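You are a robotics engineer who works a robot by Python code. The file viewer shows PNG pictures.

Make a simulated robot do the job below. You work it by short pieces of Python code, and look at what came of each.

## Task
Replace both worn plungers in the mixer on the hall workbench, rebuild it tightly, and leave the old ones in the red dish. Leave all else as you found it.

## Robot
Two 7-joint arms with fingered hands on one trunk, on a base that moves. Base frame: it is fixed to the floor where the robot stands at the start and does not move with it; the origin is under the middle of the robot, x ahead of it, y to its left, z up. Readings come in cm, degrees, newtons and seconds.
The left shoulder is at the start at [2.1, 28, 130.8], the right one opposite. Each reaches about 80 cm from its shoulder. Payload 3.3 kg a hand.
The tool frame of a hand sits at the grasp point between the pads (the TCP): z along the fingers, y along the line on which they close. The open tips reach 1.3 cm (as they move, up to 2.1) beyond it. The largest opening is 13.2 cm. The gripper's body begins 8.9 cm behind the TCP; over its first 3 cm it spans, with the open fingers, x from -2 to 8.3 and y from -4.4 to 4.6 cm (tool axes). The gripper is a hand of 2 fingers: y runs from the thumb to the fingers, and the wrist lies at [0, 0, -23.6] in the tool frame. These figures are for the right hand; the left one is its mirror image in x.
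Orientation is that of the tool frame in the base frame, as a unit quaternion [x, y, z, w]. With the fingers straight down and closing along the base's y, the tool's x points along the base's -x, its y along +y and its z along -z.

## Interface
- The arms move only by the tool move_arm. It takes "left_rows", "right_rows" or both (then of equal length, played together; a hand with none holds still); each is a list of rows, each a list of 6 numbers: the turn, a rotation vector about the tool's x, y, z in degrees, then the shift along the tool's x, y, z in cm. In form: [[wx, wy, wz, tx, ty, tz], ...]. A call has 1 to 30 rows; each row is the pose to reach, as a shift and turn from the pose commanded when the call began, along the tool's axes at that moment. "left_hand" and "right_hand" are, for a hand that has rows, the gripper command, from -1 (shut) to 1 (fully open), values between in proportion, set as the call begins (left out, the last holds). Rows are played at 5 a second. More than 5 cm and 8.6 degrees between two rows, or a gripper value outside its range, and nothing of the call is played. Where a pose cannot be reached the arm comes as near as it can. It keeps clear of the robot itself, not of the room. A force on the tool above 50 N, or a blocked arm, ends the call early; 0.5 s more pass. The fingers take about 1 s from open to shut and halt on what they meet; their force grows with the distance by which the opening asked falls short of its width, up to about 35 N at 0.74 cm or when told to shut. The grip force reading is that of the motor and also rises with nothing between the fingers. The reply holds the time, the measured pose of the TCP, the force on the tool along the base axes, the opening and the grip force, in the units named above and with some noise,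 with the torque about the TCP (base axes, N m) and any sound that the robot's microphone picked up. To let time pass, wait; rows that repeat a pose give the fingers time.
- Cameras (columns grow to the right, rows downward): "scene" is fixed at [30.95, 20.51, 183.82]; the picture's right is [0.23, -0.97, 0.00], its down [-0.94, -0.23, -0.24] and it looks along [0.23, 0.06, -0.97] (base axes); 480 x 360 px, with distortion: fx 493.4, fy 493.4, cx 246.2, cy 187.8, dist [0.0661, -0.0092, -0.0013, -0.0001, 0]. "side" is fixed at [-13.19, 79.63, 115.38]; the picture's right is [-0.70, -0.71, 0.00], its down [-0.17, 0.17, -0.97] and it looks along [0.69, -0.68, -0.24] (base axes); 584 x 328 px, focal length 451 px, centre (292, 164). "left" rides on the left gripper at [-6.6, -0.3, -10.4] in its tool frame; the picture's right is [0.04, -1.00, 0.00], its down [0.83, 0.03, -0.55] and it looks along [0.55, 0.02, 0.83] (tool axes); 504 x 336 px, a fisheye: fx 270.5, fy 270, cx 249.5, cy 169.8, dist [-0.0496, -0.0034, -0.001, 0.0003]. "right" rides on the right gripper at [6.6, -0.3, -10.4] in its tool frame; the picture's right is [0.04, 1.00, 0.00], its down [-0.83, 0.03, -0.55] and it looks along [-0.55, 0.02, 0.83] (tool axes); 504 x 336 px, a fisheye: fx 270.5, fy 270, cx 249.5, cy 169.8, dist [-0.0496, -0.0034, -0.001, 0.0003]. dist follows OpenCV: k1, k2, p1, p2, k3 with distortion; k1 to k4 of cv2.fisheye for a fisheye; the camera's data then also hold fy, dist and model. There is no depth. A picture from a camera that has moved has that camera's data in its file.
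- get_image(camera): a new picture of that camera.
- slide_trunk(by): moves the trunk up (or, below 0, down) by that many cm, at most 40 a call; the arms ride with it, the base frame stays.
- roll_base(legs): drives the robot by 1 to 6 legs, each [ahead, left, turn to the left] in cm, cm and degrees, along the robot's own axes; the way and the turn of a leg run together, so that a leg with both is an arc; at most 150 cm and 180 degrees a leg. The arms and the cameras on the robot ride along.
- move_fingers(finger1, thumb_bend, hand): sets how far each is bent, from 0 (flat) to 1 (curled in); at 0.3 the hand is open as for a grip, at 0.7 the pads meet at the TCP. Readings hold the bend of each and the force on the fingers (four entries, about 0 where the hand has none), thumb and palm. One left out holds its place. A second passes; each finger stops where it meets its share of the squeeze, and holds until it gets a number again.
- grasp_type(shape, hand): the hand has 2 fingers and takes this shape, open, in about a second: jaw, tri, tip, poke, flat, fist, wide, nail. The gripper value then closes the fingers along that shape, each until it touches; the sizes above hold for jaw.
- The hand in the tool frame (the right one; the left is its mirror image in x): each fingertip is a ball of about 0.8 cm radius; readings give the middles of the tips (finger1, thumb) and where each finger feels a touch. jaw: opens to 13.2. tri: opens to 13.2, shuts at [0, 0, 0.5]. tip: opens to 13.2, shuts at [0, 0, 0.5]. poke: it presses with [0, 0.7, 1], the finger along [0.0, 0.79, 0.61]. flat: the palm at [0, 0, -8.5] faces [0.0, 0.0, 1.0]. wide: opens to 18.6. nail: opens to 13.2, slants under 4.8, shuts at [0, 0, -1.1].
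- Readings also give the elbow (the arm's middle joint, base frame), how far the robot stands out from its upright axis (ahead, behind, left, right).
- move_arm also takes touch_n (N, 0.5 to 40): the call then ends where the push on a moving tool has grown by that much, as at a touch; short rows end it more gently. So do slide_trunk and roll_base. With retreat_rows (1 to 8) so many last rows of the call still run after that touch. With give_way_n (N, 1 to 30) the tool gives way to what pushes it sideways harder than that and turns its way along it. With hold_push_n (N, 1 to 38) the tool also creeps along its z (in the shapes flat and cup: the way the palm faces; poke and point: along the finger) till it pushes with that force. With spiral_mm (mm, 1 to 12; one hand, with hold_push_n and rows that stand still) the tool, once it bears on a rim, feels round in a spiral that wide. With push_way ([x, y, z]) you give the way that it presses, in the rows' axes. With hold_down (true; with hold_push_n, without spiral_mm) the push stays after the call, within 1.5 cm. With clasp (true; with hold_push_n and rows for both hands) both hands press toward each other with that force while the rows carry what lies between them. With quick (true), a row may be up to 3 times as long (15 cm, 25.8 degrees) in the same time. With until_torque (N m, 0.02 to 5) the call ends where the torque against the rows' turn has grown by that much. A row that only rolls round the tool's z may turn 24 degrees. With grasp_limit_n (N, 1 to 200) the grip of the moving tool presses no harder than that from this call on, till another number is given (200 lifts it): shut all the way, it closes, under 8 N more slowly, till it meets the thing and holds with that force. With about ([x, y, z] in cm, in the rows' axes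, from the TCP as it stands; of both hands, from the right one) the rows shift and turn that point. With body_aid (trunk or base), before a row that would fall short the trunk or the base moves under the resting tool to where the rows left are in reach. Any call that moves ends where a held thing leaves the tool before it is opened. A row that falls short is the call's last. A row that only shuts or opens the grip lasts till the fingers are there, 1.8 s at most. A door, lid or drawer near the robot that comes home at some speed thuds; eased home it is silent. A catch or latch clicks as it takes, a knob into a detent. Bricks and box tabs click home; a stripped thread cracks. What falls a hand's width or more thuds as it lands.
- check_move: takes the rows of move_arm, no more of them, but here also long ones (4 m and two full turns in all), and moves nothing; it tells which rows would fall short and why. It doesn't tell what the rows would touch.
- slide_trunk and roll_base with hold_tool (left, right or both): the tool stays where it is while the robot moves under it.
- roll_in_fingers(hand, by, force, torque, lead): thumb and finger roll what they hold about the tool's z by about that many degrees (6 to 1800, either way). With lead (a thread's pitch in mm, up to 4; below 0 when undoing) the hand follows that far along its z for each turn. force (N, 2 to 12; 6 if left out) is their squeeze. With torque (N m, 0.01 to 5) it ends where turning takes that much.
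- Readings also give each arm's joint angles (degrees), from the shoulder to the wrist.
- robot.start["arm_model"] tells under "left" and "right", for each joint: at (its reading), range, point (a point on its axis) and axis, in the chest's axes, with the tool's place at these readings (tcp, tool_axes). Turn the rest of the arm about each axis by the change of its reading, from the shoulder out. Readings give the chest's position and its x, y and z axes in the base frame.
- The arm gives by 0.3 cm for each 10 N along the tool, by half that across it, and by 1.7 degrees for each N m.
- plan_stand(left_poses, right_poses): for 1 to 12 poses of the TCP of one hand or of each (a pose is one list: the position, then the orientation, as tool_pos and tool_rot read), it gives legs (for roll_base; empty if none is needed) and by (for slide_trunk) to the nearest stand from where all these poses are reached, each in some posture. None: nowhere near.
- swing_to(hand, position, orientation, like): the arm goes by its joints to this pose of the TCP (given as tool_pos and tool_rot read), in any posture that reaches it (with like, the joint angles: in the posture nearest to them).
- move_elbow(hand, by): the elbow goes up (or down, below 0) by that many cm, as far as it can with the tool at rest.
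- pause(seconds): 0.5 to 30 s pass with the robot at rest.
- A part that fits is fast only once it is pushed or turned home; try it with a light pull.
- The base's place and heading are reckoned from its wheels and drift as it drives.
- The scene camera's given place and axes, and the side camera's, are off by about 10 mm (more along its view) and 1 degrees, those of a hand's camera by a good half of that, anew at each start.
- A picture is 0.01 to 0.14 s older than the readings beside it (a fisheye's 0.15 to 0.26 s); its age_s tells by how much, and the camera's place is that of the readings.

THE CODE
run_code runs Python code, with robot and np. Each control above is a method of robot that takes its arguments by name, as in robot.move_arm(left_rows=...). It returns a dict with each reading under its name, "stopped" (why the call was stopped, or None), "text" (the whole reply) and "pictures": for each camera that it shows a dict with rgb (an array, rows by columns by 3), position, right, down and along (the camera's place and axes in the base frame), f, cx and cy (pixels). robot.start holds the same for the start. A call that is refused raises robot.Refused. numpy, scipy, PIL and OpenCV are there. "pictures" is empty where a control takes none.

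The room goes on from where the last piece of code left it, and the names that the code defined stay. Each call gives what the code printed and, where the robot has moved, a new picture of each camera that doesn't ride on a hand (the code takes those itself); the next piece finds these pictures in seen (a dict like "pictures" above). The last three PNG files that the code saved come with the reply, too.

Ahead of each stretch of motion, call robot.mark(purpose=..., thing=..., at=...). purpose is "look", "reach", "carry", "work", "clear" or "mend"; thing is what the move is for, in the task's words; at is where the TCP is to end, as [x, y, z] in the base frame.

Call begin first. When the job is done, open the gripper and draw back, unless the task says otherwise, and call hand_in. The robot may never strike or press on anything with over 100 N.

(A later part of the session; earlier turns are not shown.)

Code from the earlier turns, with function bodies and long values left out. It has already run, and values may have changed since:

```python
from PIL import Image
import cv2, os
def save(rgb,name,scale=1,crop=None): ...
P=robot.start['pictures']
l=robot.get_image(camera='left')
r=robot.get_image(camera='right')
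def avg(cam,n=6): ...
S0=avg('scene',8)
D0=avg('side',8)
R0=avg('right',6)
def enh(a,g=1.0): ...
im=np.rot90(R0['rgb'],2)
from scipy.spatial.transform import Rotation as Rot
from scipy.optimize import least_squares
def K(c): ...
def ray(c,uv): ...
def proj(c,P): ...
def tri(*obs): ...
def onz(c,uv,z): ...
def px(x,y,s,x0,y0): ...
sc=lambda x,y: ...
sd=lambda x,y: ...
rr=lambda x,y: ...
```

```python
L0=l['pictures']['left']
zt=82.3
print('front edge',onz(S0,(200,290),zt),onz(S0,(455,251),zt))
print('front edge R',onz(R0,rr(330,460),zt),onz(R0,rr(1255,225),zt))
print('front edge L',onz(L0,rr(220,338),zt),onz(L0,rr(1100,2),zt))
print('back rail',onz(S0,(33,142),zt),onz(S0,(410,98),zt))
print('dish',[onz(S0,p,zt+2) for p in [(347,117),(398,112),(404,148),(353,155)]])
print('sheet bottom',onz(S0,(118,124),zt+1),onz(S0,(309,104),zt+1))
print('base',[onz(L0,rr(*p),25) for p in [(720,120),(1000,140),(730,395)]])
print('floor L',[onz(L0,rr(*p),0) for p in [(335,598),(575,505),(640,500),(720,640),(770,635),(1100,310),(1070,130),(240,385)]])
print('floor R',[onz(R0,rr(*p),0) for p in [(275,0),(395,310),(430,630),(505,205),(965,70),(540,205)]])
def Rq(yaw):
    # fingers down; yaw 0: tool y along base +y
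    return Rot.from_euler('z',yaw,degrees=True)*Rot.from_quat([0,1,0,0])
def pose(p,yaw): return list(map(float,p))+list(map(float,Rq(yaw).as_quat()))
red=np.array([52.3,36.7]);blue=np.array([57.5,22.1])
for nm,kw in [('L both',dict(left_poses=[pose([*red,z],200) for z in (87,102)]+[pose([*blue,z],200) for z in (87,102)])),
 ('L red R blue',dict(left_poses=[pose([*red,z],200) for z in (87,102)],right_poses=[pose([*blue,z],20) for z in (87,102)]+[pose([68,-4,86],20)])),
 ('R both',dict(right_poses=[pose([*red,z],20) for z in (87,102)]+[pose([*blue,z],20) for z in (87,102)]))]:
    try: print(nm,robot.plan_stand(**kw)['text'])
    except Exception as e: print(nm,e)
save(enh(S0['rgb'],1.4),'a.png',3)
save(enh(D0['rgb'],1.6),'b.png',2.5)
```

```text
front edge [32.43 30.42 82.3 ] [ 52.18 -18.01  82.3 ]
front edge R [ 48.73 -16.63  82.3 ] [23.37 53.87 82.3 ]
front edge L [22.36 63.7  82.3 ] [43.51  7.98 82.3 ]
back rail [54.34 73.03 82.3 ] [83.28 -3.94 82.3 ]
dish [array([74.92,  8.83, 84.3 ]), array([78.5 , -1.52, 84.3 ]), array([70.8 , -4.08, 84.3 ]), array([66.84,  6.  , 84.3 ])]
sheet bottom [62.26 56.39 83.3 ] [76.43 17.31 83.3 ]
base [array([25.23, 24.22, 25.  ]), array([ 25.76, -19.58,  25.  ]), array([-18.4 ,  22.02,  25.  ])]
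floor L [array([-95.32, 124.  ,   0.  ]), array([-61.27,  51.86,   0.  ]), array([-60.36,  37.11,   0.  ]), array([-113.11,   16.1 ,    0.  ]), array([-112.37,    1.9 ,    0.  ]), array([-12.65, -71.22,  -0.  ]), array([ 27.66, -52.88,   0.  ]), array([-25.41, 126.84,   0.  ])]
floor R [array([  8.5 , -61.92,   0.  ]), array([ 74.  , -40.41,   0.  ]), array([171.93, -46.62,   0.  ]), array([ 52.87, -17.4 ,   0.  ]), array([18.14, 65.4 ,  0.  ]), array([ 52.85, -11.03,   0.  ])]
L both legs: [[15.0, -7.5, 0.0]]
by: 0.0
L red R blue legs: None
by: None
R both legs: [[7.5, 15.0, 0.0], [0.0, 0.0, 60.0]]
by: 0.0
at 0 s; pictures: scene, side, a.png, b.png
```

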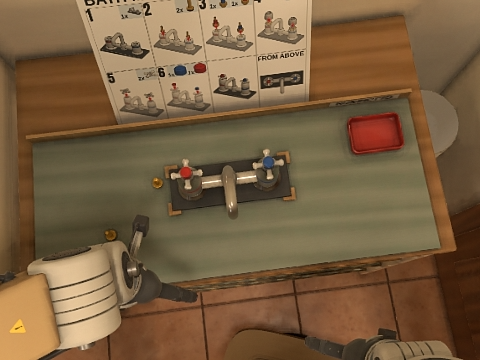

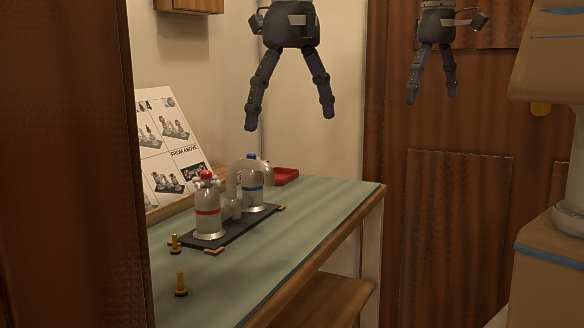

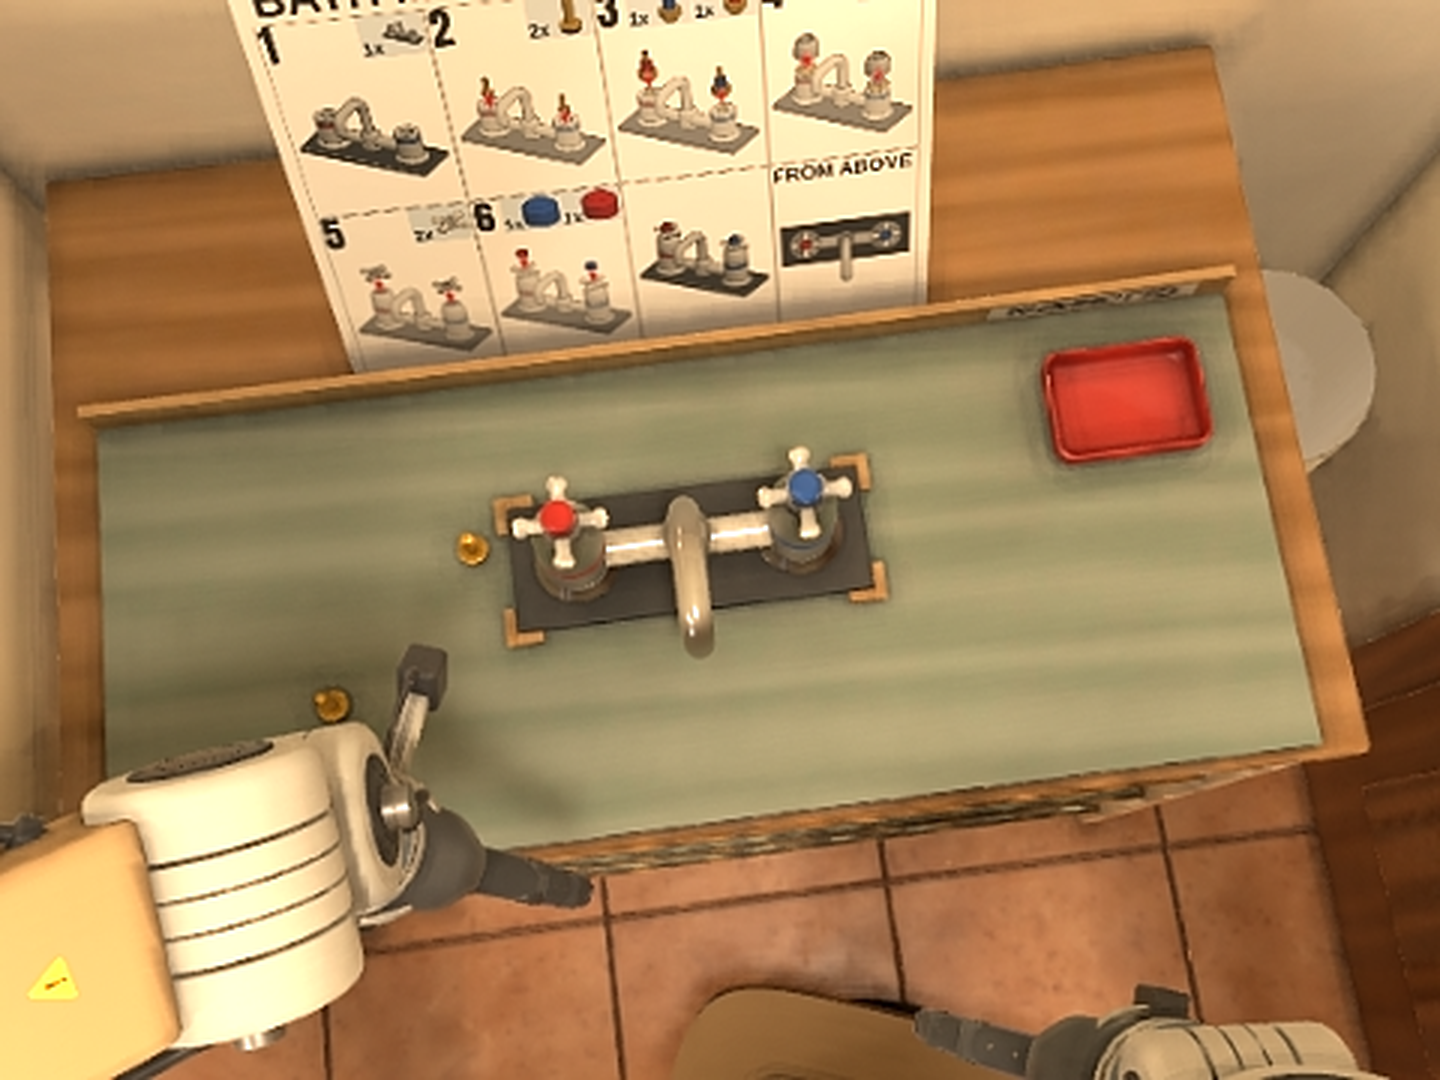

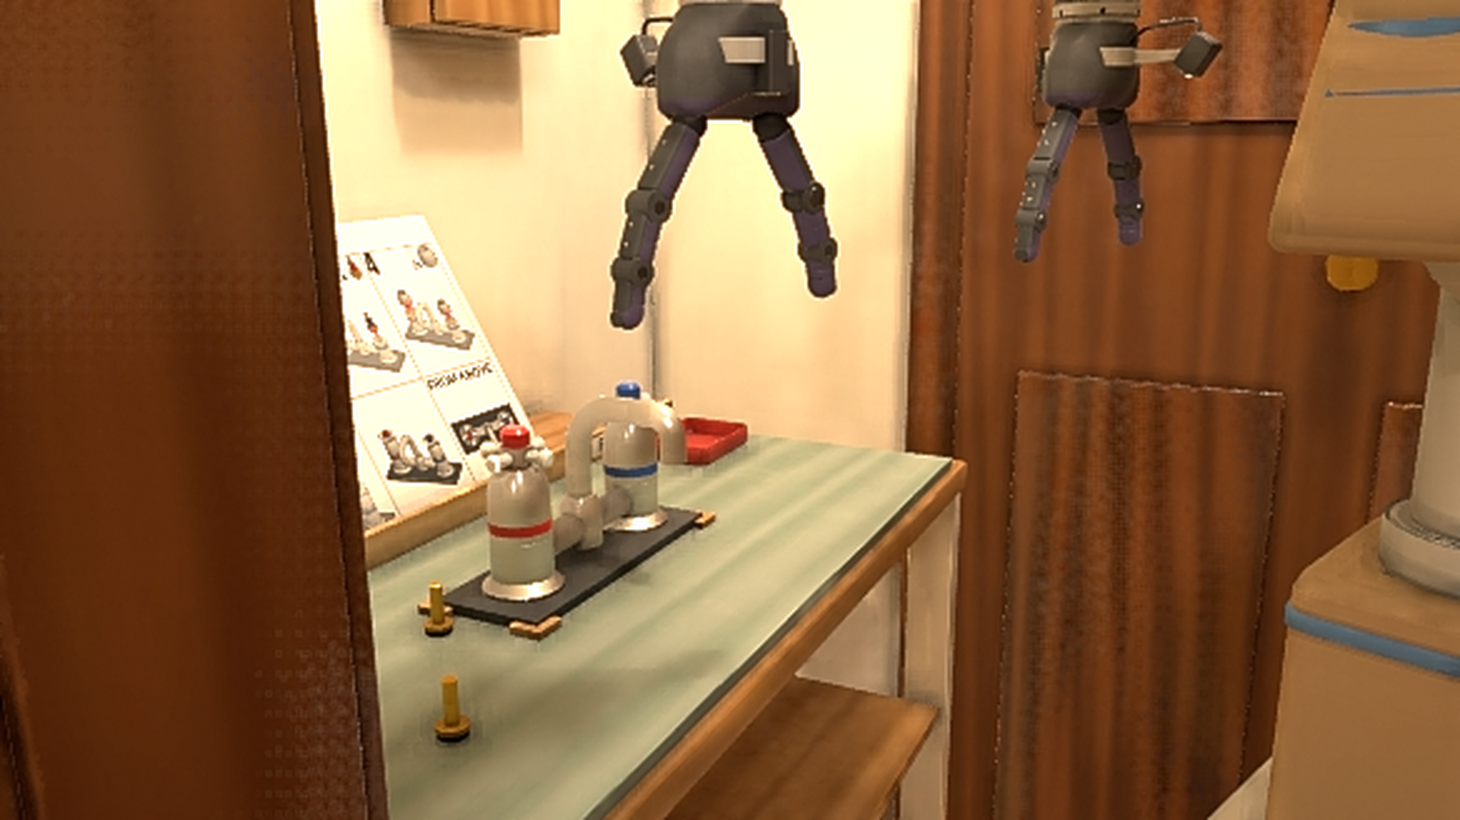

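```python
AM=robot.start['arm_model']
def fk(q,side='left'):
    m=AM[side];R=np.eye(3);t=np.zeros(3);pts=[];axs=[]
    for i in range(7):
        p=R@np.array(m['point'][i])+t;a=R@np.array(m['axis'][i]);a/=np.linalg.norm(a)
        pts.append(p);axs.append(a)
        Ri=Rot.from_rotvec(a*np.radians(q[i]-m['at'][i])).as_matrix()
        R=Ri@R;t=Ri@(t-p)+p
    return R@np.array(m['tcp'])+t,R@np.array(m['tool_axes']).T,np.array(pts)
rng=np.array(AM['left']['range'])
def ik(p,Rm,q0,side='left',w=0.02):
    mid=rng.mean(1);half=(rng[:,1]-rng[:,0])/2
    def f(q):
        pp,RR,_=fk(q,side)
        return np.r_[(pp-p),Rot.from_matrix(RR@Rm.T).as_rotvec()*30,w*3*((q-mid)/half)**3,w*(q-q0)/100]
    s=least_squares(f,np.clip(q0,rng[:,0]+.1,rng[:,1]-.1),bounds=(rng[:,0],rng[:,1]))
    return s.x,np.linalg.norm(s.fun[:6])
q0=np.array(AM['left']['at'])
for dz in (0,-8,-15):
  chest=np.array([12.5,-11.7,130.7+dz])
  for yaw in (20,110,200):
    q=q0.copy();out=[]
    # walk there
    for a in np.linspace(0,1,6):
        p=(np.array([42.6,25,106.3+dz])*(1-a)+a*np.array([*red,100]))-chest
        q,e=ik(p,Rq(yaw*a).as_matrix(),q)
    print('dz',dz,'yaw',yaw)
    for P in ([*red,100],[*red,87],[*blue,100],[*blue,87],[42,33,84],[38.8,50.5,85],[50,10,84]):
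        q,e=ik(np.array(P)-chest,Rq(yaw).as_matrix(),q)
        print('  ',P,q.round(0),round(e,2),(fk(q)[2][3]+chest).round(0))
print('base corner',tri((S0,px(745,990,3,0,0)),(L0,rr(760,116))))
print([onz(S0,px(*p,3,0,0),z) for p in [(745,990),(690,1020),(900,1008)] for z in (20,30)])
print([onz(R0,rr(*p),z) for p in [(600,60),(745,55),(460,40)] for z in (20,30)])
```

```text
dz 0 yaw 20
   [np.float64(52.3), np.float64(36.7), 100] [ -56.  137.   19.   85.  -45.   28. -123.] 0.0 [ 34.  35. 141.]
   [np.float64(52.3), np.float64(36.7), 87] [ -66.  145.   -1.   90.  -12.   18. -107.] 4.46 [ 37.  33. 138.]
   [np.float64(57.5), np.float64(22.1), 100] [ -66.  147.   43.   86.  -56.   22. -108.] 1.41 [ 38.  30. 139.]
   [np.float64(57.5), np.float64(22.1), 87] [ -66.  147.   20.   97.  -26.   11. -100.] 8.23 [ 38.  31. 139.]
   [42, 33, 84] [ -66.  136.   -0.  108.  -14.   -0. -111.] 3.52 [ 34.  36. 137.]
   [38.8, 50.5, 85] [ -66.  116.   -2.   81.  -19.   18. -138.] 1.98 [ 27.  42. 134.]
   [50, 10, 84] [-66. 147.  26. 116. -27.  -2. -89.] 12.12 [ 38.  31. 139.]
dz 0 yaw 110
   [np.float64(52.3), np.float64(36.7), 100] [-57. 136.  21.  84. -48.  27. -34.] 0.0 [ 34.  36. 141.]
   [np.float64(52.3), np.float64(36.7), 87] [-66. 145.  -1.  90. -12.  18. -17.] 4.46 [ 37.  33. 138.]
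   [np.float64(57.5), np.float64(22.1), 100] [-66. 147.  43.  86. -56.  22. -18.] 1.41 [ 38.  30. 139.]
   [np.float64(57.5), np.float64(22.1), 87] [-66. 147.  20.  97. -26.  11. -10.] 8.24 [ 38.  31. 139.]
   [42, 33, 84] [-66. 136.  -0. 108. -14.  -0. -21.] 3.52 [ 34.  36. 137.]
   [38.8, 50.5, 85] [-66. 116.  -2.  81. -19.  18. -48.] 1.98 [ 27.  42. 134.]
   [50, 10, 84] [-66. 147.  26. 116. -27.  -2.   1.] 12.13 [ 38.  31. 139.]
dz 0 yaw 200
   [np.float64(52.3), np.float64(36.7), 100] [-57. 136.  21.  84. -48.  27.  56.] 0.0 [ 34.  36. 141.]
   [np.float64(52.3), np.float64(36.7), 87] [-66. 145.  -1.  90. -12.  18.  73.] 4.47 [ 37.  33. 138.]
   [np.float64(57.5), np.float64(22.1), 100] [-66. 147.  43.  86. -56.  22.  72.] 1.42 [ 38.  30. 139.]
   [np.float64(57.5), np.float64(22.1), 87] [-66. 147.  20.  97. -26.  11.  80.] 8.24 [ 38.  31. 139.]
   [42, 33, 84] [-66. 136.  -0. 108. -14.  -0.  69.] 3.52 [ 34.  36. 137.]
   [38.8, 50.5, 85] [-66. 116.  -2.  81. -19.  18.  42.] 1.99 [ 27.  42. 134.]
   [50, 10, 84] [-66. 147.  26. 116. -27.  -2.  91.] 12.13 [ 38.  31. 139.]
dz -8 yaw 20
   [np.float64(52.3), np.float64(36.7), 100] [ -44.  139.   18.   85.  -55.   36. -127.] 0.0 [ 32.  35. 137.]
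   [np.float64(52.3), np.float64(36.7), 87] [ -65.  138.   18.   82.  -38.   25. -121.] 0.0 [ 35.  35. 130.]
   [np.float64(57.5), np.float64(22.1), 100] [ -66.  147.   61.   77.  -80.   23. -119.] 0.14 [ 38.  30. 132.]
   [np.float64(57.5), np.float64(22.1), 87] [ -66.  147.   32.   91.  -42.   18. -103.] 3.39 [ 38.  31. 131.]
   [42, 33, 84] [ -58.  127.   13.  111.  -38.    3. -114.] 0.0 [ 31.  39. 130.]
   [38.8, 50.5, 85] [ -48.  119.  -12.   85.  -28.   24. -141.] 0.0 [ 26.  42. 130.]
   [50, 10, 84] [-66. 147.  39. 115. -41.   3. -86.] 6.98 [ 38.  30. 131.]
dz -8 yaw 110
   [np.float64(52.3), np.float64(36.7), 100] [-45. 138.  20.  84. -57.  35. -38.] 0.0 [ 32.  35. 137.]
   [np.float64(52.3), np.float64(36.7), 87] [-65. 137.  20.  82. -40.  24. -32.] 0.0 [ 35.  35. 130.]
   [np.float64(57.5), np.float64(22.1), 100] [-66. 147.  61.  77. -80.  23. -29.] 0.14 [ 38.  30. 132.]
   [np.float64(57.5), np.float64(22.1), 87] [-66. 147.  32.  91. -42.  18. -13.] 3.4 [ 38.  31. 131.]
   [42, 33, 84] [-58. 126.  14. 111. -38.   3. -25.] 0.0 [ 31.  39. 130.]
   [38.8, 50.5, 85] [-47. 113.  -3.  83. -39.  21. -57.] 0.0 [ 24.  43. 129.]
   [50, 10, 84] [-66. 147.  39. 115. -41.   3.   4.] 6.99 [ 38.  30. 131.]
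dz -8 yaw 200
   [np.float64(52.3), np.float64(36.7), 100] [-45. 138.  20.  84. -57.  35.  52.] 0.0 [ 32.  35. 137.]
   [np.float64(52.3), np.float64(36.7), 87] [-65. 137.  20.  82. -40.  24.  58.] 0.0 [ 35.  35. 130.]
   [np.float64(57.5), np.float64(22.1), 100] [-66. 147.  61.  77. -80.  23.  61.] 0.15 [ 38.  30. 132.]
   [np.float64(57.5), np.float64(22.1), 87] [-66. 147.  32.  91. -42.  18.  77.] 3.4 [ 38.  31. 131.]
   [42, 33, 84] [-58. 126.  14. 111. -39.   3.  65.] 0.0 [ 31.  39. 130.]
   [38.8, 50.5, 85] [-47. 113.  -3.  83. -39.  21.  33.] 0.0 [ 24.  43. 129.]
   [50, 10, 84] [-66. 147.  39. 115. -41.   3.  94.] 6.99 [ 38.  30. 131.]
dz -15 yaw 20
   [np.float64(52.3), np.float64(36.7), 100] [ -36.  144.   14.   81.  -60.   46. -131.] 0.0 [ 30.  33. 134.]
   [np.float64(52.3), np.float64(36.7), 87] [ -53.  137.   19.   85.  -48.   29. -124.] 0.0 [ 33.  35. 127.]
   [np.float64(57.5), np.float64(22.1), 100] [ -56.  147.   59.   78.  -84.   29. -121.] 1.32 [ 36.  30. 129.]
   [np.float64(57.5), np.float64(22.1), 87] [ -66.  147.   47.   84.  -62.   23. -111.] 0.87 [ 38.  30. 125.]
   [42, 33, 84] [ -41.  124.   13.  116.  -50.    9. -114.] 0.0 [ 27.  40. 127.]
   [38.8, 50.5, 85] [ -29.  122.  -20.   90.  -37.   28. -143.] 0.0 [ 24.  41. 128.]
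   [50, 10, 84] [-66. 147.  53. 113. -56.   9. -83.] 3.78 [ 38.  30. 125.]
dz -15 yaw 110
   [np.float64(52.3), np.float64(36.7), 100] [-37. 143.  16.  80. -62.  45. -42.] 0.0 [ 31.  33. 133.]
   [np.float64(52.3), np.float64(36.7), 87] [-54. 136.  21.  85. -50.  29. -35.] 0.0 [ 33.  36. 127.]
   [np.float64(57.5), np.float64(22.1), 100] [-56. 147.  59.  78. -84.  29. -31.] 1.33 [ 36.  30. 129.]
   [np.float64(57.5), np.float64(22.1), 87] [-66. 147.  47.  84. -62.  23. -21.] 0.88 [ 38.  30. 125.]
   [42, 33, 84] [-42. 124.  14. 116. -51.   9. -24.] 0.0 [ 27.  40. 127.]
   [38.8, 50.5, 85] [-27. 116. -13.  88. -49.  25. -59.] 0.0 [ 22.  42. 126.]
   [50, 10, 84] [-66. 147.  53. 113. -56.   9.   7.] 3.79 [ 38.  30. 125.]
dz -15 yaw 200
   [np.float64(52.3), np.float64(36.7), 100] [-37. 143.  17.  80. -62.  45.  48.] 0.0 [ 31.  33. 133.]
   [np.float64(52.3), np.float64(36.7), 87] [-54. 136.  21.  85. -50.  29.  55.] 0.0 [ 33.  36. 127.]
   [np.float64(57.5), np.float64(22.1), 100] [-56. 147.  59.  78. -84.  29.  59.] 1.34 [ 36.  30. 129.]
   [np.float64(57.5), np.float64(22.1), 87] [-66. 147.  47.  84. -62.  23.  69.] 0.89 [ 38.  30. 125.]
   [42, 33, 84] [-42. 124.  14. 116. -51.   9.  66.] 0.0 [ 27.  40. 127.]
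   [38.8, 50.5, 85] [-27. 116. -12.  88. -49.  25.  31.] 0.0 [ 22.  42. 126.]
   [50, 10, 84] [-66. 147.  53. 113. -56.   9.  97.] 3.8 [ 38.  30. 125.]
base corner (array([25.37, 18.4 , 22.71]), [0.3, 0.3])
[array([25.  , 18.49, 20.  ]), array([25.36, 18.62, 30.  ]), array([20.72, 23.43, 20.  ]), array([21.34, 23.25, 30.  ]), array([27.07,  2.16, 20.  ]), array([27.31,  3.28, 30.  ])]
[array([25.2 , -0.46, 20.  ]), array([24.83, -0.11, 30.  ]), array([22.96, 19.81, 20.  ]), array([22.83, 18.08, 30.  ]), array([ 21.7 , -20.48,  20.  ]), array([ 21.69, -18.07,  30.  ])]
at 0 s; pictures: none, as the robot has not moved
```

```python
def margin(q): return np.min(np.minimum(q-rng[:,0],rng[:,1]-q)[:6])
q1=np.array([120,20,-100,80,-60,20,-100.])
for cy in (-11.7,-5):
 for dz in (0,-8,-15):
  chest=np.array([12.5-(cy+11.7)*.37,cy,130.7+dz])
  for yaw in (200,):
    q=q1.copy();q[6]=0
    print('cy',cy,'dz',dz,'yaw',yaw)
    for P in ([52.3,36.7,102],[52.3,36.7,87],[57.5,22.1,102],[57.5,22.1,87],[42,33,84],[38.8,50.5,85],[50,10,84],[62,10,84]):
        best=None
        for j7 in (-120,0,120):
            qq=q.copy();qq[6]=j7
            r_=ik(np.array(P)-chest,Rq(yaw).as_matrix(),qq)
            if best is None or r_[1]<best[1]-0.01: best=r_
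        q,e=best
        print('  ',P,q.round(0),round(e,2),round(margin(q)),(fk(q)[2][3]+chest).round(0))
```

```text
cy -11.7 dz 0 yaw 200
   [52.3, 36.7, 102] [ 113.   54. -128.   79.  -74.   17.   43.] 0.0 10 [ 32.  38. 137.]
   [52.3, 36.7, 87] [  78.   51. -106.   63.  -64.    5.   34.] 0.0 20 [ 34.  37. 126.]
   [57.5, 22.1, 102] [ 109.   32. -125.   78.  -69.   21.   65.] 0.0 15 [ 39.  30. 138.]
   [57.5, 22.1, 87] [  82.   30. -112.   61.  -64.    6.   54.] 0.0 20 [ 40.  28. 126.]
   [42, 33, 84] [ 65.  66. -97.  96. -61. -13.  47.] 0.0 23 [ 27.  42. 125.]
   [38.8, 50.5, 85] [ 57.  75. -88.  65. -60.   5.  11.] 0.0 24 [ 23.  43. 125.]
   [50, 10, 84] [  76.   24. -109.   84.  -64.   -9.   80.] 0.0 20 [ 41.  25. 124.]
   [62, 10, 84] [  77.   -3. -140.   27.  -50.   34.   69.] 0.0 7 [ 42.  13. 122.]
cy -11.7 dz -8 yaw 200
   [52.3, 36.7, 102] [ 129.   48. -139.   78.  -78.   28.   42.] 0.0 6 [ 31.  37. 134.]
   [52.3, 36.7, 87] [  97.   54. -119.   74.  -69.   10.   41.] 0.0 15 [ 33.  38. 124.]
   [57.5, 22.1, 102] [ 122.   29. -132.   79.  -71.   32.   64.] 0.0 13 [ 37.  28. 136.]
   [57.5, 22.1, 87] [  97.   32. -120.   73.  -66.   13.   62.] 0.0 18 [ 40.  30. 125.]
   [42, 33, 84] [  89.   71. -111.  107.  -70.   -6.   55.] 0.0 14 [ 26.  43. 122.]
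   [38.8, 50.5, 85] [ 81.  82. -99.  75. -73.   4.  13.] 0.0 11 [ 21.  45. 121.]
   [50, 10, 84] [  93.   25. -116.   97.  -65.   -0.   91.] 0.0 19 [ 42.  26. 123.]
   [62, 10, 84] [  88.    5. -121.   44.  -66.   21.   63.] 0.0 18 [ 43.  16. 121.]
cy -11.7 dz -15 yaw 200
   [52.3, 36.7, 102] [ 138.   41. -147.   72.  -82.   39.   36.] 0.0 0 [ 31.  34. 131.]
   [52.3, 36.7, 87] [ 113.   54. -129.   79.  -74.   17.   43.] 0.0 10 [ 32.  38. 122.]
   [57.5, 22.1, 102] [ 132.   23. -140.   74.  -73.   45.   60.] 0.0 7 [ 36.  26. 133.]
   [57.5, 22.1, 87] [ 110.   32. -126.   79.  -68.   21.   65.] 0.0 16 [ 39.  30. 123.]
   [42, 33, 84] [ 113.   72. -123.  114.  -77.    2.   60.] 0.0 7 [ 25.  43. 119.]
   [38.8, 50.5, 85] [ 124.   83. -131.   78.  -84.    5.   14.] 0.0 0 [ 20.  45. 117.]
   [50, 10, 84] [ 107.   25. -120.  104.  -65.   10.   97.] 0.0 19 [ 41.  26. 122.]
   [62, 10, 84] [ 100.    8. -126.   55.  -67.   28.   70.] 0.0 17 [ 43.  18. 120.]
cy -5 dz 0 yaw 200
   [52.3, 36.7, 102] [ 112.   45. -127.   81.  -71.   18.   55.] 0.0 13 [ 33.  42. 138.]
   [52.3, 36.7, 87] [  80.   42. -108.   64.  -64.    4.   44.] 0.0 20 [ 34.  40. 126.]
   [57.5, 22.1, 102] [ 107.   20. -125.   69.  -68.   25.   70.] 0.0 16 [ 39.  30. 138.]
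   [57.5, 22.1, 87] [  81.   16. -114.   48.  -65.   10.   57.] 0.0 19 [ 40.  28. 125.]
   [42, 33, 84] [  71.   55. -103.   97.  -62.  -14.   60.] 0.0 22 [ 29.  45. 124.]
   [38.8, 50.5, 85] [ 61.  73. -91.  78. -61.  -2.  25.] 0.0 23 [ 21.  50. 126.]
   [50, 10, 84] [  76.    9. -109.   68.  -66.   -5.   80.] 0.0 18 [ 40.  25. 123.]
   [62, 10, 84] [  75.  -12. -147.   20.  -46.   39.   78.] 2.22 0 [ 38.  15. 122.]
cy -5 dz -8 yaw 200
   [52.3, 36.7, 102] [ 126.   40. -136.   81.  -74.   30.   54.] 0.0 10 [ 32.  40. 135.]
   [52.3, 36.7, 87] [  97.   45. -119.   76.  -68.   11.   52.] 0.0 16 [ 34.  42. 124.]
   [57.5, 22.1, 102] [ 119.   17. -131.   70.  -69.   37.   70.] 0.0 15 [ 37.  29. 135.]
   [57.5, 22.1, 87] [  96.   20. -121.   64.  -66.   17.   67.] 0.0 18 [ 40.  30. 124.]
   [42, 33, 84] [  93.   58. -115.  109.  -67.   -6.   70.] 0.0 17 [ 29.  46. 123.]
   [38.8, 50.5, 85] [  87.   79. -105.   89.  -72.   -0.   30.] 0.0 12 [ 20.  51. 122.]
   [50, 10, 84] [  92.   11. -116.   83.  -65.    5.   93.] 0.0 19 [ 41.  26. 123.]
   [62, 10, 84] [  86.  -13. -147.   24.  -53.   46.   76.] 0.56 0 [ 39.  15. 119.]
cy -5 dz -15 yaw 200
   [52.3, 36.7, 102] [ 136.   33. -145.   76.  -76.   42.   49.] 0.0 2 [ 31.  37. 133.]
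   [52.3, 36.7, 87] [ 112.   45. -127.   81.  -71.   19.   55.] 0.0 13 [ 33.  42. 123.]
   [57.5, 22.1, 102] [ 128.   11. -140.   65.  -70.   51.   66.] 0.0 7 [ 36.  27. 132.]
   [57.5, 22.1, 87] [ 107.   20. -126.   70.  -67.   26.   70.] 0.0 17 [ 39.  30. 123.]
   [42, 33, 84] [ 111.   58. -124.  116.  -72.    4.   75.] 0.0 12 [ 28.  46. 121.]
   [38.8, 50.5, 85] [ 113.   80. -119.   93.  -84.    4.   31.] 0.0 0 [ 19.  51. 118.]
   [50, 10, 84] [ 105.   12. -118.   91.  -65.   14.   98.] 0.0 19 [ 40.  26. 122.]
   [62, 10, 84] [  98.  -11. -147.   35.  -54.   50.   80.] 0.0 0 [ 40.  16. 117.]
at 0 s; pictures: none, as the robot has not moved
```

```python
p,e=tri((S0,px(1368,745,3,0,0)),(D0,px(965,463,2.5,0,0)),(R0,rr(330,460)))
nn=np.array([np.cos(np.radians(20.5)),np.sin(np.radians(20.5)),0]);mm=np.array([-nn[1],nn[0],0])
print(p,e,p@nn)
robot.mark(purpose='reach',thing='mixer',at=[43,24.5,106])
r=robot.roll_base(legs=[[12.3,-12.5,0]])
print(r['text'])
```

```text
[ 51.65 -18.72  80.52] [1.52, 1.15, 1.38] 41.8232363975025
t: 2.1
left_tool_pos: [42.61, 24.18, 106.3]
left_tool_rot: [-0.001, 1.0, -0.001, 0.0]
left_contact_force: [0.5, 0.1, 1.1]
left_moment: [0.0, 0.01, 0.0]
left_gripper_width: 13.21
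left_grip_force: 0.1
left_shape: jaw
left_bend: [0.3, 0.3]
left_finger forces: [0.1, 0.1, 0.0, 0.0, 0.0, 0.1]
left_fingertips: [[-0.02, 7.37, 0.48], [0.02, -7.52, 0.58]]
left_joint angles: [-34.9, 132.4, 28.1, 127.7, -57.4, 17.3, -114.2]
left_elbow: [27.8, 35.95, 146.35]
right_tool_pos: [40.29, -9.51, 106.86]
right_tool_rot: [-0.001, 1.0, -0.001, -0.001]
right_contact_force: [0.0, -0.1, 0.6]
right_moment: [0.0, -0.04, -0.01]
right_gripper_width: 13.19
right_grip_force: 0.0
right_shape: jaw
right_bend: [0.3, 0.3]
right_finger forces: [0.0, 0.0, 0.0, 0.1, 0.0, 0.1]
right_fingertips: [[-0.02, 7.36, 0.45], [0.0, -7.42, 0.45]]
right_joint angles: [107.6, -15.8, -91.5, 89.6, -83.8, 16.6, 106.1]
right_elbow: [40.1, -30.11, 139.03]
trunk travel left (down, up): [-58.9, 17.2]
robot x, y, heading: [12.05, -12.41, 0.2]
stands out: [39.7, 29.0, 56.4, 34.2]
chest position: [12.59, -12.69, 130.6]
chest axes: [[1.0, 0.0013, -0.0091], [-0.0013, 1.0, -0.002], [0.0091, 0.0021, 1.0]]
at 2 s; pictures: scene, side
```

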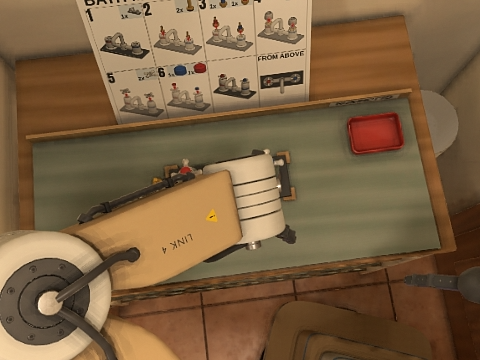

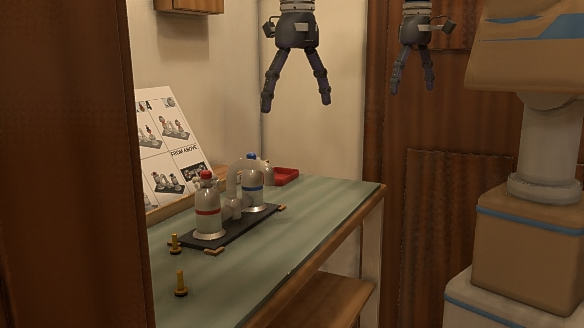

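```python
last=r
L1=avg('left',4);R1=avg('right',4);D1=avg('side',4)
st1=dict(r)
save(L1['rgb'],'l.png',2.5);save(np.rot90(R1['rgb'],2),'r.png',2.5)
def chestT(r): return np.array(r['chest position']),np.array(r['chest axes']).T
cp,cR=chestT(r)
tgt=np.array([51.5,36.4,104.])
qa=np.array(r['left_joint angles'])
qb,e=ik(cR.T@(tgt-cp),cR.T@Rq(200.5).as_matrix(),np.array([113,54,-128,79,-74,17,43.]))
print(qb.round(0),e)
for a in np.linspace(0,1,11):
    p,Rm,pts=fk(qa*(1-a)+qb*a)
    print((cR@p+cp).round(0),(cR@Rm)[:,2].round(2),(cR@pts[3]+cp).round(0),(cR@pts[5]+cp).round(0))
```

```text
[ 120.   55. -132.   81.  -75.   19.   43.] 0.00015848119118893329
[ 42.  24. 106.] [ 0.  0. -1.] [ 28.  36. 146.] [ 42.  24. 130.]
[ 43.  31. 108.] [ 0.08 -0.   -1.  ] [ 22.  39. 146.] [ 41.  31. 132.]
[ 41.  36. 108.] [ 0.13 -0.05 -0.99] [ 18.  41. 143.] [ 38.  37. 131.]
[ 40.  38. 106.] [ 0.16 -0.14 -0.98] [ 15.  43. 140.] [ 36.  41. 129.]
[ 40.  37. 102.] [ 0.17 -0.25 -0.95] [ 14.  44. 135.] [ 36.  43. 125.]
[41. 35. 99.] [ 0.15 -0.35 -0.92] [ 16.  44. 132.] [ 37.  43. 121.]
[42. 32. 97.] [ 0.11 -0.41 -0.9 ] [ 19.  44. 129.] [ 40.  41. 118.]
[44. 29. 96.] [ 0.04 -0.42 -0.91] [ 23.  43. 128.] [ 43.  39. 118.]
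[46. 29. 97.] [-0.01 -0.35 -0.94] [ 27.  42. 130.] [ 47.  37. 119.]
[49. 31. 99.] [-0.03 -0.2  -0.98] [ 30.  40. 133.] [ 50.  36. 122.]
[ 52.  36. 104.] [ 0. -0. -1.] [ 31.  38. 138.] [ 52.  36. 128.]
at 2 s; pictures: l.png, r.png
```

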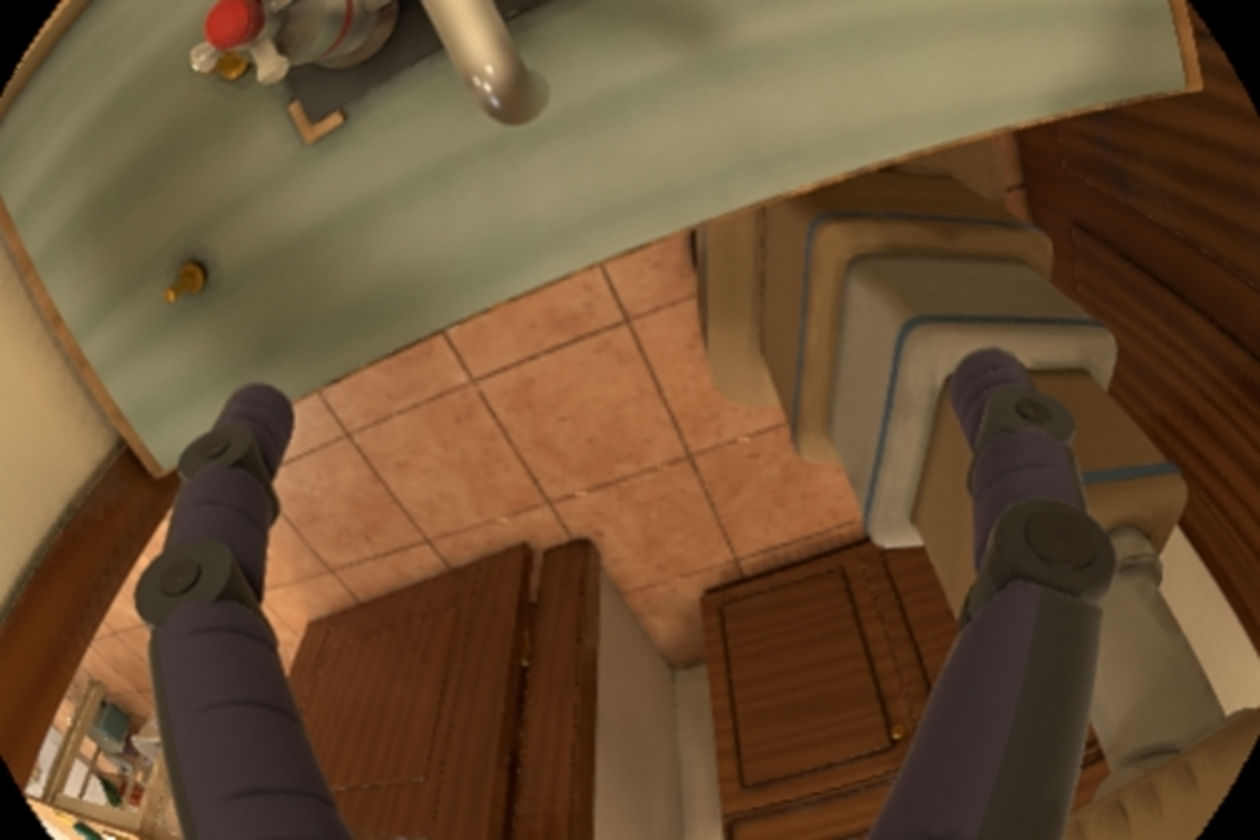

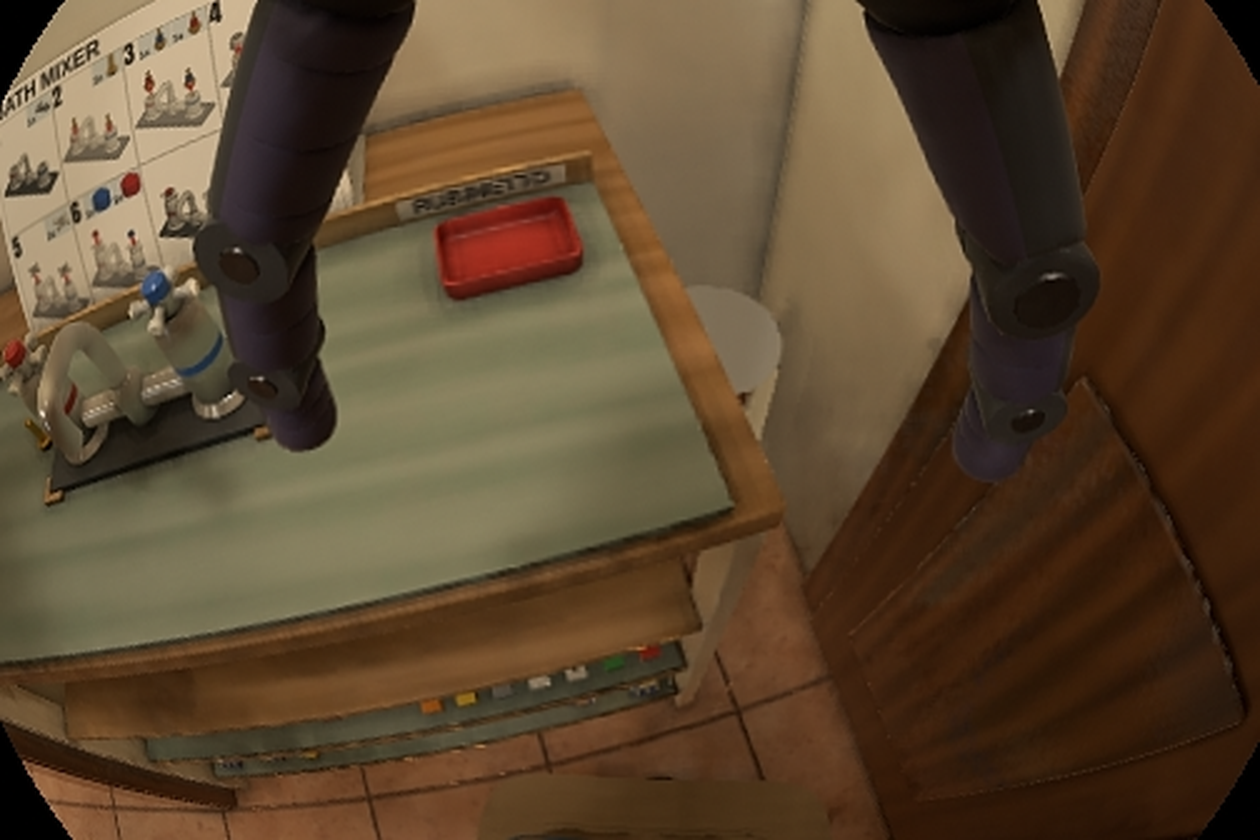

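```python
def Rt(yaw,tilt,dirn=20.5):
    d=np.radians(dirn);ax=np.array([np.sin(d),-np.cos(d),0])
    return Rot.from_rotvec(ax*np.radians(tilt))*Rq(yaw)
print(Rt(200.5,20).as_matrix().round(2))
for tgt,tl in (([50,35,109],20),([52,36,111],20),([52,36,109],10),([46,38,108],0),([54,36,110],25)):
    qb,e=ik(cR.T@(np.array(tgt)-cp),cR.T@Rt(200.5,tl).as_matrix(),np.array([113,54,-128,79,-74,17,43.]))
    print(tgt,tl,qb.round(0),round(e,2))
    print('  ',[tuple((cR@fk(qa*(1-a)+qb*a)[0]+cp).round(0).astype(int).tolist()) for a in np.linspace(0,1,11)])
```

```text
[[ 0.88  0.35  0.32]
 [ 0.33 -0.94  0.12]
 [ 0.34 -0.   -0.94]]
[50, 35, 109] 20 [ 132.   72. -123.  115.  -81.   -4.   60.] 0.0
   [(42, 24, 106), (43, 31, 109), (41, 36, 110), (40, 38, 109), (40, 38, 107), (41, 37, 105), (42, 34, 104), (44, 32, 103), (46, 31, 104), (48, 32, 106), (50, 35, 109)]
[52, 36, 111] 20 [ 135.   69. -125.  108.  -80.   -0.   56.] 0.0
   [(42, 24, 106), (43, 31, 109), (42, 36, 110), (41, 38, 109), (41, 38, 107), (42, 37, 105), (44, 34, 104), (46, 32, 103), (48, 31, 104), (51, 33, 107), (52, 36, 111)]
[52, 36, 109] 10 [ 131.   61. -131.   95.  -78.   11.   50.] 0.0
   [(42, 24, 106), (43, 31, 109), (42, 36, 109), (41, 38, 107), (41, 37, 105), (42, 35, 102), (44, 32, 101), (46, 30, 101), (48, 29, 102), (50, 31, 104), (52, 36, 109)]
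[46, 38, 108] 0 [ 137.   64. -139.   94.  -83.   18.   43.] 0.0
   [(42, 24, 106), (42, 31, 109), (41, 36, 109), (39, 38, 107), (38, 37, 104), (39, 35, 102), (40, 32, 100), (42, 30, 100), (44, 30, 101), (45, 33, 103), (46, 38, 108)]
[54, 36, 110] 25 [ 127.   70. -120.  109.  -78.   -8.   57.] 0.0
   [(42, 24, 106), (43, 31, 109), (42, 36, 110), (42, 39, 109), (41, 39, 107), (42, 38, 105), (44, 36, 104), (47, 34, 103), (50, 33, 104), (52, 33, 106), (54, 36, 110)]
at 2 s; pictures: none, as the robot has not moved
```

```python
tgt=[53,36,110];Rg=Rt(200.5,22)
qb,e=ik(cR.T@(np.array(tgt)-cp),cR.T@Rg.as_matrix(),np.array([113,54,-128,79,-74,17,43.]))
robot.mark(purpose='reach',thing='red index cap of the mixer',at=tgt)
r=robot.swing_to(hand='left',position=tgt,orientation=Rg.as_quat().tolist(),like=qb.round(1).tolist())
print(r['text'])
L2=avg('left',6);st2=dict(r)
save(L2['rgb'],'l.png',3)
```

```text
t: 7.6
left_tool_pos: [52.97, 35.98, 110.0]
left_tool_rot: [0.966, 0.172, 0.188, -0.032]
left_contact_force: [-0.2, -0.2, 0.5]
left_moment: [0.01, 0.0, -0.01]
left_gripper_width: 13.21
left_grip_force: 0.0
left_shape: jaw
left_bend: [0.3, 0.3]
left_finger forces: [0.0, 0.0, 0.0, 0.0, 0.1, 0.0]
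left_fingertips: [[-0.02, 7.37, 0.48], [0.02, -7.52, 0.58]]
left_joint angles: [126.9, 70.4, -117.1, 109.7, -81.1, -5.1, 57.2]
left_elbow: [24.64, 41.85, 137.15]
right_tool_pos: [40.3, -9.51, 106.87]
right_tool_rot: [-0.001, 1.0, -0.001, -0.001]
right_contact_force: [0.0, -0.8, -1.0]
right_moment: [-0.04, 0.0, 0.04]
right_gripper_width: 13.19
right_grip_force: 0.1
right_shape: jaw
right_bend: [0.3, 0.3]
right_finger forces: [0.0, 0.1, 0.0, 0.0, 0.1, 0.0]
right_fingertips: [[-0.02, 7.36, 0.45], [0.0, -7.42, 0.45]]
right_joint angles: [107.6, -15.7, -91.9, 89.9, -83.3, 16.5, 106.3]
right_elbow: [40.12, -29.92, 138.58]
trunk travel left (down, up): [-58.9, 17.2]
robot x, y, heading: [12.04, -12.4, 0.2]
stands out: [45.0, 29.0, 61.9, 34.1]
chest position: [12.62, -12.52, 130.91]
chest axes: [[1.0, 0.0013, -0.0089], [-0.0013, 1.0, -0.0026], [0.0089, 0.0026, 1.0]]
at 8 s; pictures: scene, side, l.png
```

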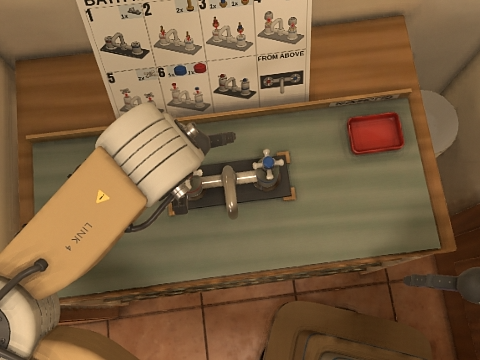

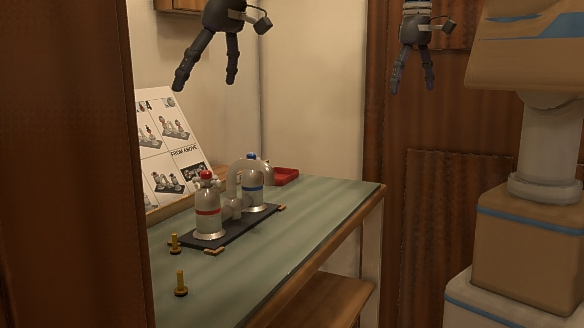

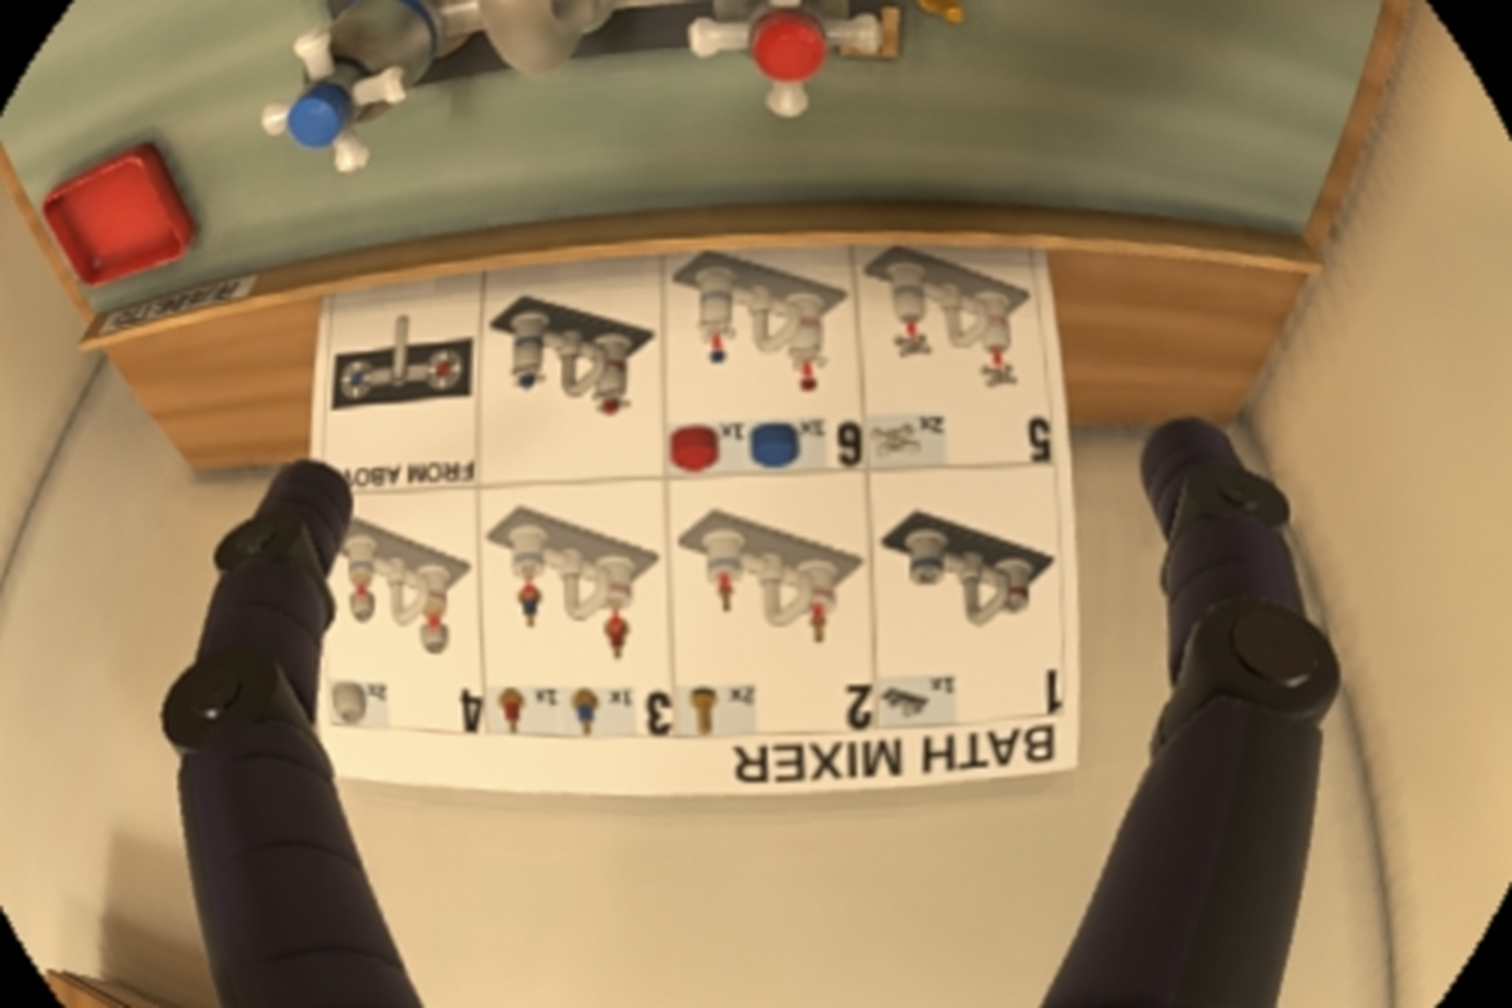

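```python
L2=avg('left',12)
im=np.rot90(L2['rgb'],2).astype(np.float32)
sh=np.clip(im+1.0*(im-cv2.GaussianBlur(im,(0,0),1.2)),0,255)
save(sh,'a.png',9,(205,85,400,175))
save(sh,'b.png',9,(140,175,345,260))
```

```text
at 8 s; pictures: a.png, b.png
```

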